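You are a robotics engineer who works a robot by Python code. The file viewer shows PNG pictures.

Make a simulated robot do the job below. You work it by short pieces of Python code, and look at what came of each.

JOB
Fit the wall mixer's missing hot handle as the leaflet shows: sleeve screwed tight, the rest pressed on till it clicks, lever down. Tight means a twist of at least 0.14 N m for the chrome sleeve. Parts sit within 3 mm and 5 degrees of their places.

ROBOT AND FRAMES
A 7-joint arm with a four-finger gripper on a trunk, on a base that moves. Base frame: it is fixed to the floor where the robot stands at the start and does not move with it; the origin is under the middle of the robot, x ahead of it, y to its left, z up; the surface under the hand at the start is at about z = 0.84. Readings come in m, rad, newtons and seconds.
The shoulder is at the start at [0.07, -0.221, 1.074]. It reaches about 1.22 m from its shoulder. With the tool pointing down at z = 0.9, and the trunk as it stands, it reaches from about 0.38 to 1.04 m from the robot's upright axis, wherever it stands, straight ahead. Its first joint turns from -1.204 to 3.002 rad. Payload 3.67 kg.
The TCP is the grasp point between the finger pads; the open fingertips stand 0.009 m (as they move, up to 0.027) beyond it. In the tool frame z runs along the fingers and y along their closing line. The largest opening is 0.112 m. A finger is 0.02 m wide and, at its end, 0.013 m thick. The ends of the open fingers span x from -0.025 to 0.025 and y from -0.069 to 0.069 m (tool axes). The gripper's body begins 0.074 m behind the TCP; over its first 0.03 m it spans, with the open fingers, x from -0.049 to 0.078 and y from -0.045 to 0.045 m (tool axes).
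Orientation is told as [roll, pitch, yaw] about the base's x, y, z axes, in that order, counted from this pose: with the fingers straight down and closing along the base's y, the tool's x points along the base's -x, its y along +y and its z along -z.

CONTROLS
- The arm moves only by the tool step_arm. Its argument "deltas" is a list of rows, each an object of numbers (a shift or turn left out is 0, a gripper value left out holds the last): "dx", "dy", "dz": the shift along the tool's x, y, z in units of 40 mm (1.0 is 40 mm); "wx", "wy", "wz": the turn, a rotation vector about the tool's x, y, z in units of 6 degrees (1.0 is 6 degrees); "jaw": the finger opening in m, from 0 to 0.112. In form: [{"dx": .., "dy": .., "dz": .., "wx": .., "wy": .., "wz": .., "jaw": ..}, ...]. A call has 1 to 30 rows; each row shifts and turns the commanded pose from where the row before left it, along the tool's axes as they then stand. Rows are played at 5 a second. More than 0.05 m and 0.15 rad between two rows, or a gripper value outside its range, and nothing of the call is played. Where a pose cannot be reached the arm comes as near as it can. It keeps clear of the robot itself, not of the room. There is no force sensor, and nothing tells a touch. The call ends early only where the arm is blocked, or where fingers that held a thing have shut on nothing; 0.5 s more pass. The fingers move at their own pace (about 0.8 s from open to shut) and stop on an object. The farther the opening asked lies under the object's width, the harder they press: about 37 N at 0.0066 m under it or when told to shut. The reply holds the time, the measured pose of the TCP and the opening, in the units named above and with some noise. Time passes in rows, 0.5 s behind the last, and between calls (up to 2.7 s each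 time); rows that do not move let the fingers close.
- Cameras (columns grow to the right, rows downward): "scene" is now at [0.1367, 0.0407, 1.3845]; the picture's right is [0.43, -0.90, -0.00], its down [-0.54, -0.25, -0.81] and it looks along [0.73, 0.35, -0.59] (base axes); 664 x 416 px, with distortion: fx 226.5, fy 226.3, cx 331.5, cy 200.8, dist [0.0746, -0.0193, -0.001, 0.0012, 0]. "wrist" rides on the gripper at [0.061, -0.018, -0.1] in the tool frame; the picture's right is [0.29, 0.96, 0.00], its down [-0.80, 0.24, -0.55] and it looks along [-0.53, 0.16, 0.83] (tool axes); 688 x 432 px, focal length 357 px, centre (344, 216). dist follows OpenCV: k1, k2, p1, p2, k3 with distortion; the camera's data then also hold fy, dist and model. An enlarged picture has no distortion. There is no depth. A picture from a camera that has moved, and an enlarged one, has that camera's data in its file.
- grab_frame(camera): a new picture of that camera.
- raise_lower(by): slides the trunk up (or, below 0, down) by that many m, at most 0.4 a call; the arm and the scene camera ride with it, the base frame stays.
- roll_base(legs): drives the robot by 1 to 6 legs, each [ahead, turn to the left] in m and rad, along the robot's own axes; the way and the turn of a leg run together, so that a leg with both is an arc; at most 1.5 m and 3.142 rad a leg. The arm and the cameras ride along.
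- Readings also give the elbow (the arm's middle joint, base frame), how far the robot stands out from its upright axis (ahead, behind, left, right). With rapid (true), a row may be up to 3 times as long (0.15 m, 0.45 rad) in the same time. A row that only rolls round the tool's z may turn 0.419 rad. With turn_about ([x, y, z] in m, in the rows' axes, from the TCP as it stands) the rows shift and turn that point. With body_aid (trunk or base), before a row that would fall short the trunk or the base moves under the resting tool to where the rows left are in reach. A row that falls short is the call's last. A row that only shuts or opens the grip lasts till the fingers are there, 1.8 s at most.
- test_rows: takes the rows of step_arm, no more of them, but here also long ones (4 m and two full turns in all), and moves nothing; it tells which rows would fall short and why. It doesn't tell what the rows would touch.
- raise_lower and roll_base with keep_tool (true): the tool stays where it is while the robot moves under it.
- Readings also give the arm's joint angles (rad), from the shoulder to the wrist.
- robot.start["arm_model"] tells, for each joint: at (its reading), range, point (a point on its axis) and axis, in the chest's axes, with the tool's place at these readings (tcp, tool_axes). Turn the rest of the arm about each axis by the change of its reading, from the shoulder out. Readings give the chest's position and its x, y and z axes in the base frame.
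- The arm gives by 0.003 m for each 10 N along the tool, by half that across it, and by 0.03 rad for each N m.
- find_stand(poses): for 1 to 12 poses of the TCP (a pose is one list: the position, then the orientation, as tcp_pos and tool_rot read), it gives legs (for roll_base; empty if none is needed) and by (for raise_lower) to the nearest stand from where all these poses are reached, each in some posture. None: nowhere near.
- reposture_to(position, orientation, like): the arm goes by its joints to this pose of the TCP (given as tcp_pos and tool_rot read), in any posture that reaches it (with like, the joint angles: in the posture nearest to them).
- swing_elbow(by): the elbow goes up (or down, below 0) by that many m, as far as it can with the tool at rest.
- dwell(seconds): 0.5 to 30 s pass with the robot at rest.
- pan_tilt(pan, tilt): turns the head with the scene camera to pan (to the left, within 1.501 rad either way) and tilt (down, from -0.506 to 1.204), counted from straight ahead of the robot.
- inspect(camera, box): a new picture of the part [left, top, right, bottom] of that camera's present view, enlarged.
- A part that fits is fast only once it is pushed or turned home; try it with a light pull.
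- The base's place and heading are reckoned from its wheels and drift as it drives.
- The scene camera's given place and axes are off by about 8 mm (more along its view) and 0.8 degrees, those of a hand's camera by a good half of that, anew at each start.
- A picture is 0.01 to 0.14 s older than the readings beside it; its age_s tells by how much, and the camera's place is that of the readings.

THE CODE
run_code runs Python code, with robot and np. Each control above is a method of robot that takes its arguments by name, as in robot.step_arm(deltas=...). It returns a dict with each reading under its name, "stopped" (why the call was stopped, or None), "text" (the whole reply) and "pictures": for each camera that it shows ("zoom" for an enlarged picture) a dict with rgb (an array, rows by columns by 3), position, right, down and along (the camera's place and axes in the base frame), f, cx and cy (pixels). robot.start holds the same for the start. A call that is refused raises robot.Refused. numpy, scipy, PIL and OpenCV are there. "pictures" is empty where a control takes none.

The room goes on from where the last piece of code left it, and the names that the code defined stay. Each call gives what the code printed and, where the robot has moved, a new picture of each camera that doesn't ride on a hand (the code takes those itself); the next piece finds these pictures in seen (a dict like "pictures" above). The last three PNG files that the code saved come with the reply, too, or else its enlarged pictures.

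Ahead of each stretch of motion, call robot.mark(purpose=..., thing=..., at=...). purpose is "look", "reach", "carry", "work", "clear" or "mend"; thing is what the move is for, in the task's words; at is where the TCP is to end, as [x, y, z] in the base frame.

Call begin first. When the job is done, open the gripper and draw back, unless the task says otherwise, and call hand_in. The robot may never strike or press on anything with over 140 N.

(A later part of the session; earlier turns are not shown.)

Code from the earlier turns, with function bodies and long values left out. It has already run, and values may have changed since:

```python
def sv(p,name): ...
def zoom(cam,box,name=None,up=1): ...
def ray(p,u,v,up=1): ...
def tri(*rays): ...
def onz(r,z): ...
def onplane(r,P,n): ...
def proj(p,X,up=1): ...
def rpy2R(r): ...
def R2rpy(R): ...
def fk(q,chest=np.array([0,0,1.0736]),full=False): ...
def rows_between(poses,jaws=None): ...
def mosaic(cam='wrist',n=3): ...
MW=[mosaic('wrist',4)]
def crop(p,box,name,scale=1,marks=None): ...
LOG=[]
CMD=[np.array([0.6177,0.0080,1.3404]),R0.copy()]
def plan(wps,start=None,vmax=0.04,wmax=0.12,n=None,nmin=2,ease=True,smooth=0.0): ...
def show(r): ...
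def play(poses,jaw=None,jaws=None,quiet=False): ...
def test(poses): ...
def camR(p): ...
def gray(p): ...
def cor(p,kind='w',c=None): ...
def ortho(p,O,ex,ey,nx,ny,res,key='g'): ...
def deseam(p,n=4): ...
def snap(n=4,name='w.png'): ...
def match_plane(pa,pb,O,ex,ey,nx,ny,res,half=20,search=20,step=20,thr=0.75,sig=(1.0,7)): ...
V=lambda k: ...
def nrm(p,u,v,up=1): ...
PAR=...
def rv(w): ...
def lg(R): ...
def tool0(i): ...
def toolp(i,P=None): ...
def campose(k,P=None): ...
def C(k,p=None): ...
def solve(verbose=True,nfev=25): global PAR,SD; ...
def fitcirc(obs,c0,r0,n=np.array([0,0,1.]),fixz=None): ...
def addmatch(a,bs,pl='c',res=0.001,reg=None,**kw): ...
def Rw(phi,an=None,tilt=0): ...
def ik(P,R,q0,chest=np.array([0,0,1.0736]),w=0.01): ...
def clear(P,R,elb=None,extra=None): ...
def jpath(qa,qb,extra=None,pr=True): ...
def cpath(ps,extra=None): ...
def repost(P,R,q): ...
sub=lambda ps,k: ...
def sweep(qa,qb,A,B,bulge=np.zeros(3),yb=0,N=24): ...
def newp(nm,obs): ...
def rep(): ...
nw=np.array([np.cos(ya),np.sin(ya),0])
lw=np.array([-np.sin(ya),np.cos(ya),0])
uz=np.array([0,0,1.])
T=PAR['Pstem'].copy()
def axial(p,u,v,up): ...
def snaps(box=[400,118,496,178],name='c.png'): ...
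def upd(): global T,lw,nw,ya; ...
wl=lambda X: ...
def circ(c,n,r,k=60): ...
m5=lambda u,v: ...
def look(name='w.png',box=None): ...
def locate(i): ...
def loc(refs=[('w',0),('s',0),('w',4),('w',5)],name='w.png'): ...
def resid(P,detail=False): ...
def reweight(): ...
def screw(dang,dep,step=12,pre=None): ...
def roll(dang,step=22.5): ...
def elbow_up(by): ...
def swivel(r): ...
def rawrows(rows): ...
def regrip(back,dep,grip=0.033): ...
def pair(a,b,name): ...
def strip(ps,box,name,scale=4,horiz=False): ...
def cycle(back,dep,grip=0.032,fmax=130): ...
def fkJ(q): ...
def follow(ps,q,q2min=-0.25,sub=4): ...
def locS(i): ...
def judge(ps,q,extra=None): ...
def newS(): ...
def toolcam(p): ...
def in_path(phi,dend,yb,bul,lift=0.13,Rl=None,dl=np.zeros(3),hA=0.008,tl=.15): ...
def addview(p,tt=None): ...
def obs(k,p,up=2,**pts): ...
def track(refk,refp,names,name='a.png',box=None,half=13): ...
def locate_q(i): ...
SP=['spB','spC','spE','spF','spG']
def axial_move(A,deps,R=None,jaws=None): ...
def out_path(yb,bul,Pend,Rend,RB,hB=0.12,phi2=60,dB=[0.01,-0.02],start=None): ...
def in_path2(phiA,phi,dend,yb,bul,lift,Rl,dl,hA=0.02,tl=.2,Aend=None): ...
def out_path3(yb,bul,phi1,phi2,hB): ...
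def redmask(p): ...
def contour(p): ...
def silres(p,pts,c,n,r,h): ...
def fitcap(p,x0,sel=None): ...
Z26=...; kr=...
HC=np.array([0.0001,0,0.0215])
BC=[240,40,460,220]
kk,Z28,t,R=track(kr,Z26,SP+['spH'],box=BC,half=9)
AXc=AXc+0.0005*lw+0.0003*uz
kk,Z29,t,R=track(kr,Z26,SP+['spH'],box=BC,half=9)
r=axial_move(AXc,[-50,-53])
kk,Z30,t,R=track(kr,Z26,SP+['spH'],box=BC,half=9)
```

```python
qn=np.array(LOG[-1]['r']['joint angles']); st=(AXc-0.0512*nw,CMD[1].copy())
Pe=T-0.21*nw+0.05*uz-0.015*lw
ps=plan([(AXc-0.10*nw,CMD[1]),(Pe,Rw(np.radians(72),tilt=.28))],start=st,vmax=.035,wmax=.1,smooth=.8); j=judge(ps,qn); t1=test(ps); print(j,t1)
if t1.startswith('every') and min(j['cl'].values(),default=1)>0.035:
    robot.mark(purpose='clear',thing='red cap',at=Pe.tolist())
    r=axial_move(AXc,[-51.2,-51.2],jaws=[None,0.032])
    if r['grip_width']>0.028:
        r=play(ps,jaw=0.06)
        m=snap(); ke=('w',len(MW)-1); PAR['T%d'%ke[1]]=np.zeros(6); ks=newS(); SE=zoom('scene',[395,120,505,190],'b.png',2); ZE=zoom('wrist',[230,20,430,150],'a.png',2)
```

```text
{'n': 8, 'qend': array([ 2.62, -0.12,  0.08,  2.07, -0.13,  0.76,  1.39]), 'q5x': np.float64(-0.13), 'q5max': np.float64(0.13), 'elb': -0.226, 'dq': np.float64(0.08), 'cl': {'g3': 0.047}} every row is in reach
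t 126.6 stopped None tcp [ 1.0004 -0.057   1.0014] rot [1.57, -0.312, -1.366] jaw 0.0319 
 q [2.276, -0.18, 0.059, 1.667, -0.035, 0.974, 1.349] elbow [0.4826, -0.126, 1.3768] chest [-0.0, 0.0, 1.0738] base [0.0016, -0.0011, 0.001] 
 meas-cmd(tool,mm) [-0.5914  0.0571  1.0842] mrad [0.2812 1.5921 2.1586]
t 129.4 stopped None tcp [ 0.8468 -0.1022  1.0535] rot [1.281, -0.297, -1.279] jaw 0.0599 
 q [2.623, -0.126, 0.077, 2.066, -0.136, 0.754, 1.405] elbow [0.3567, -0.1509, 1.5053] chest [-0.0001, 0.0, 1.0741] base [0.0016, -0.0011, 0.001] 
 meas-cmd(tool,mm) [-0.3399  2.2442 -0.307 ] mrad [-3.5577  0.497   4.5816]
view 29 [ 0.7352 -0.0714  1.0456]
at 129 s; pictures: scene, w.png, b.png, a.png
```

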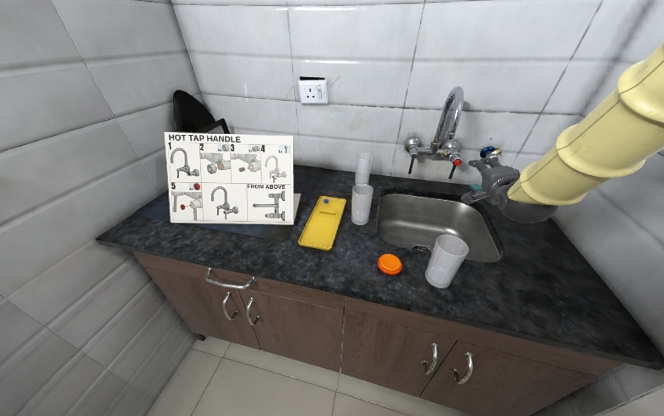

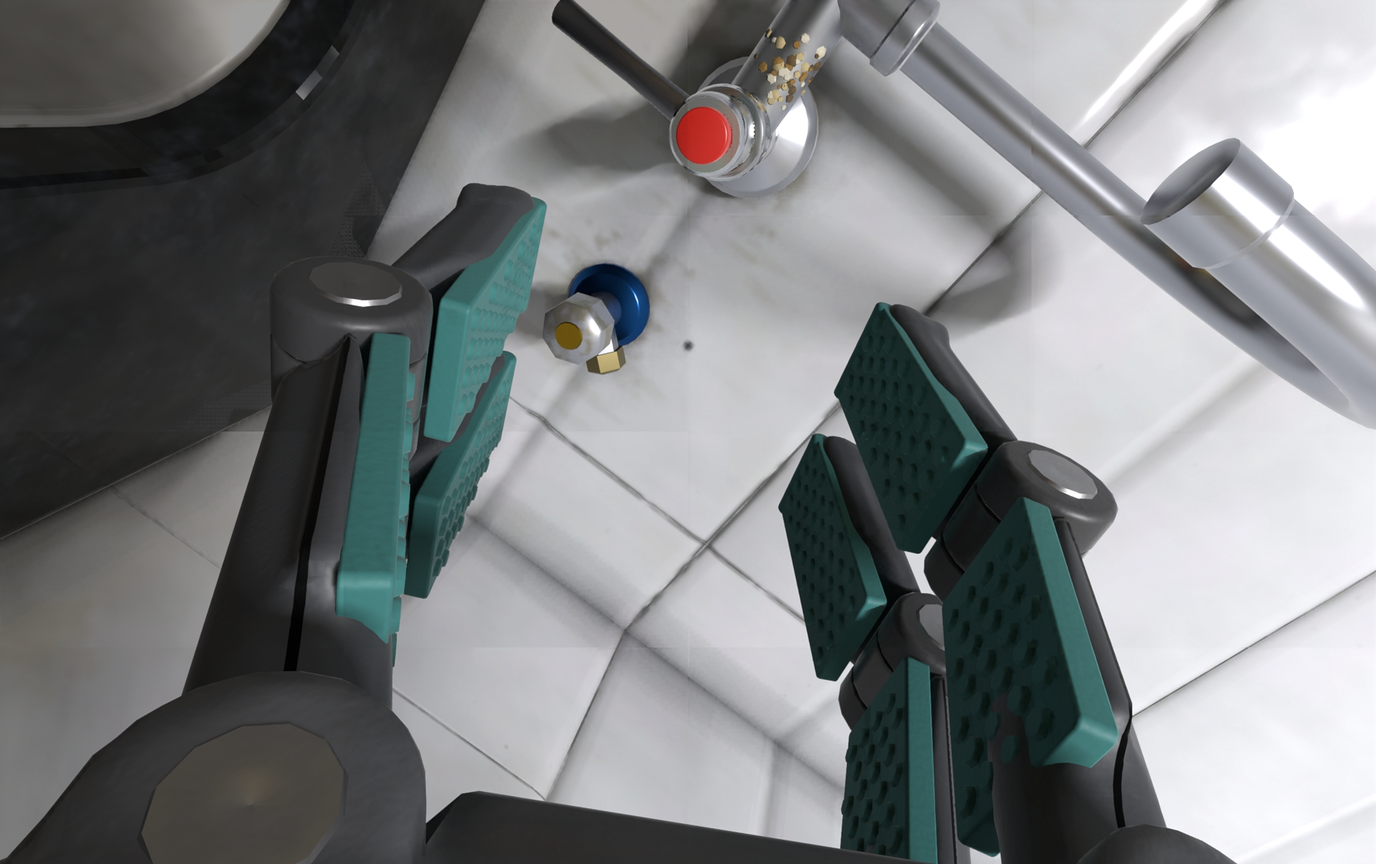

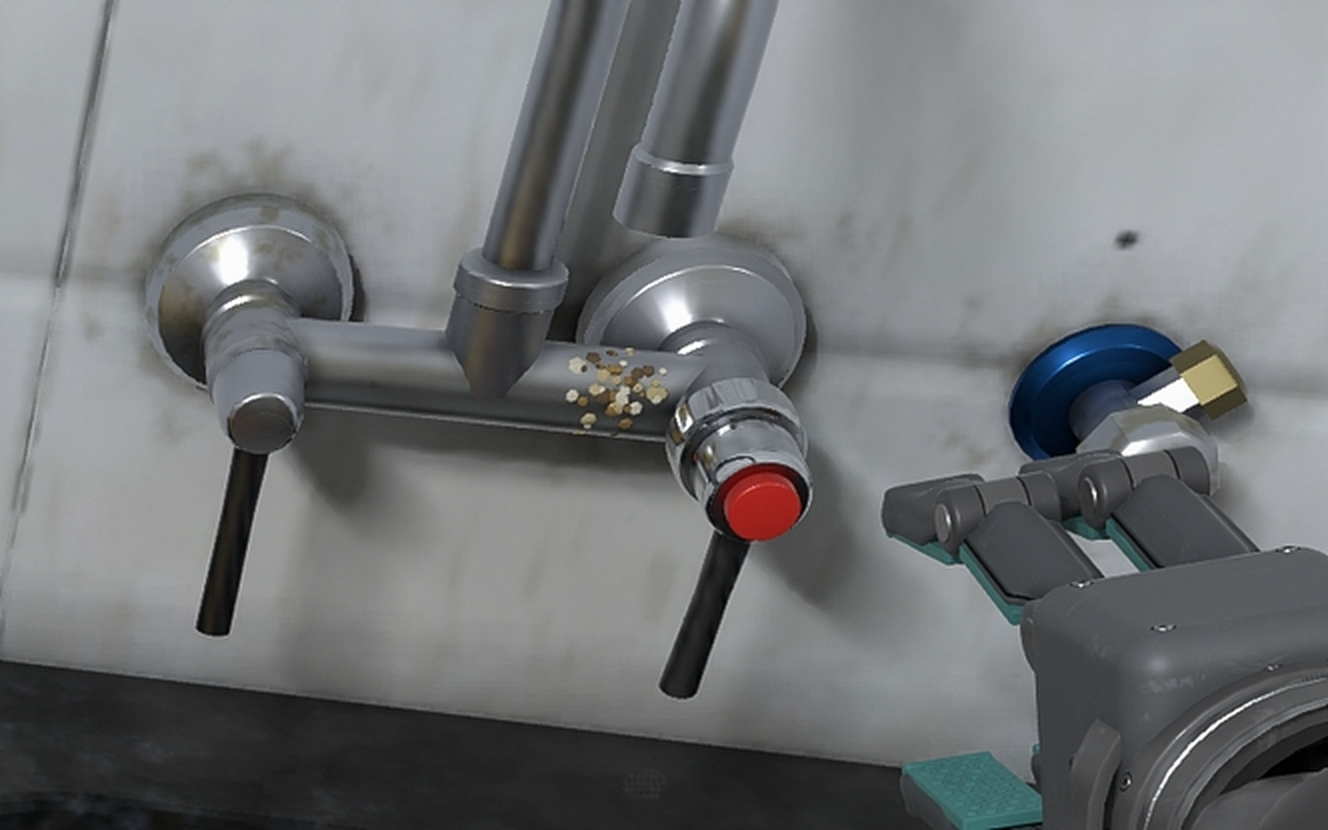

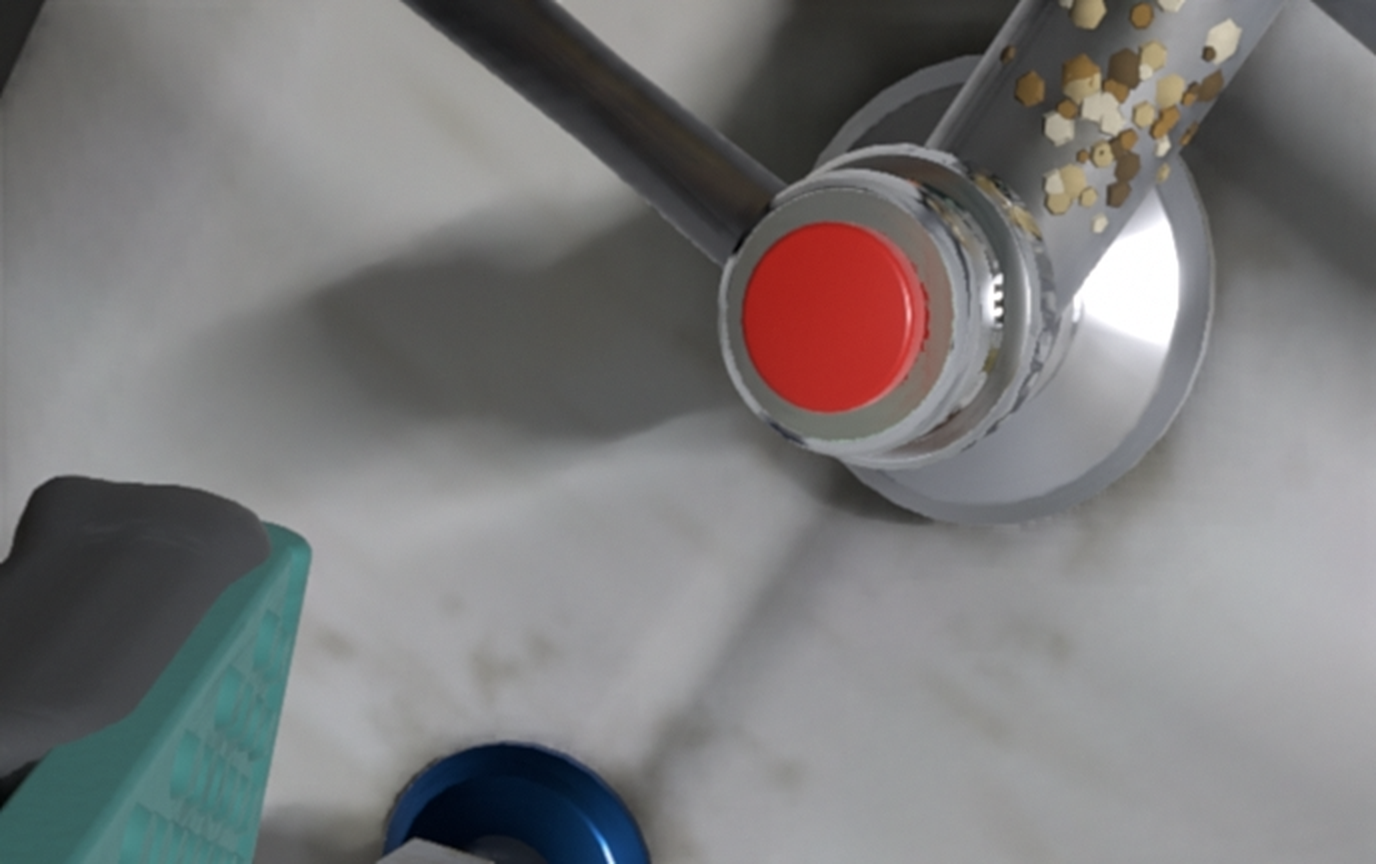

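Request:
hand_in()

```text
Handed in.
```

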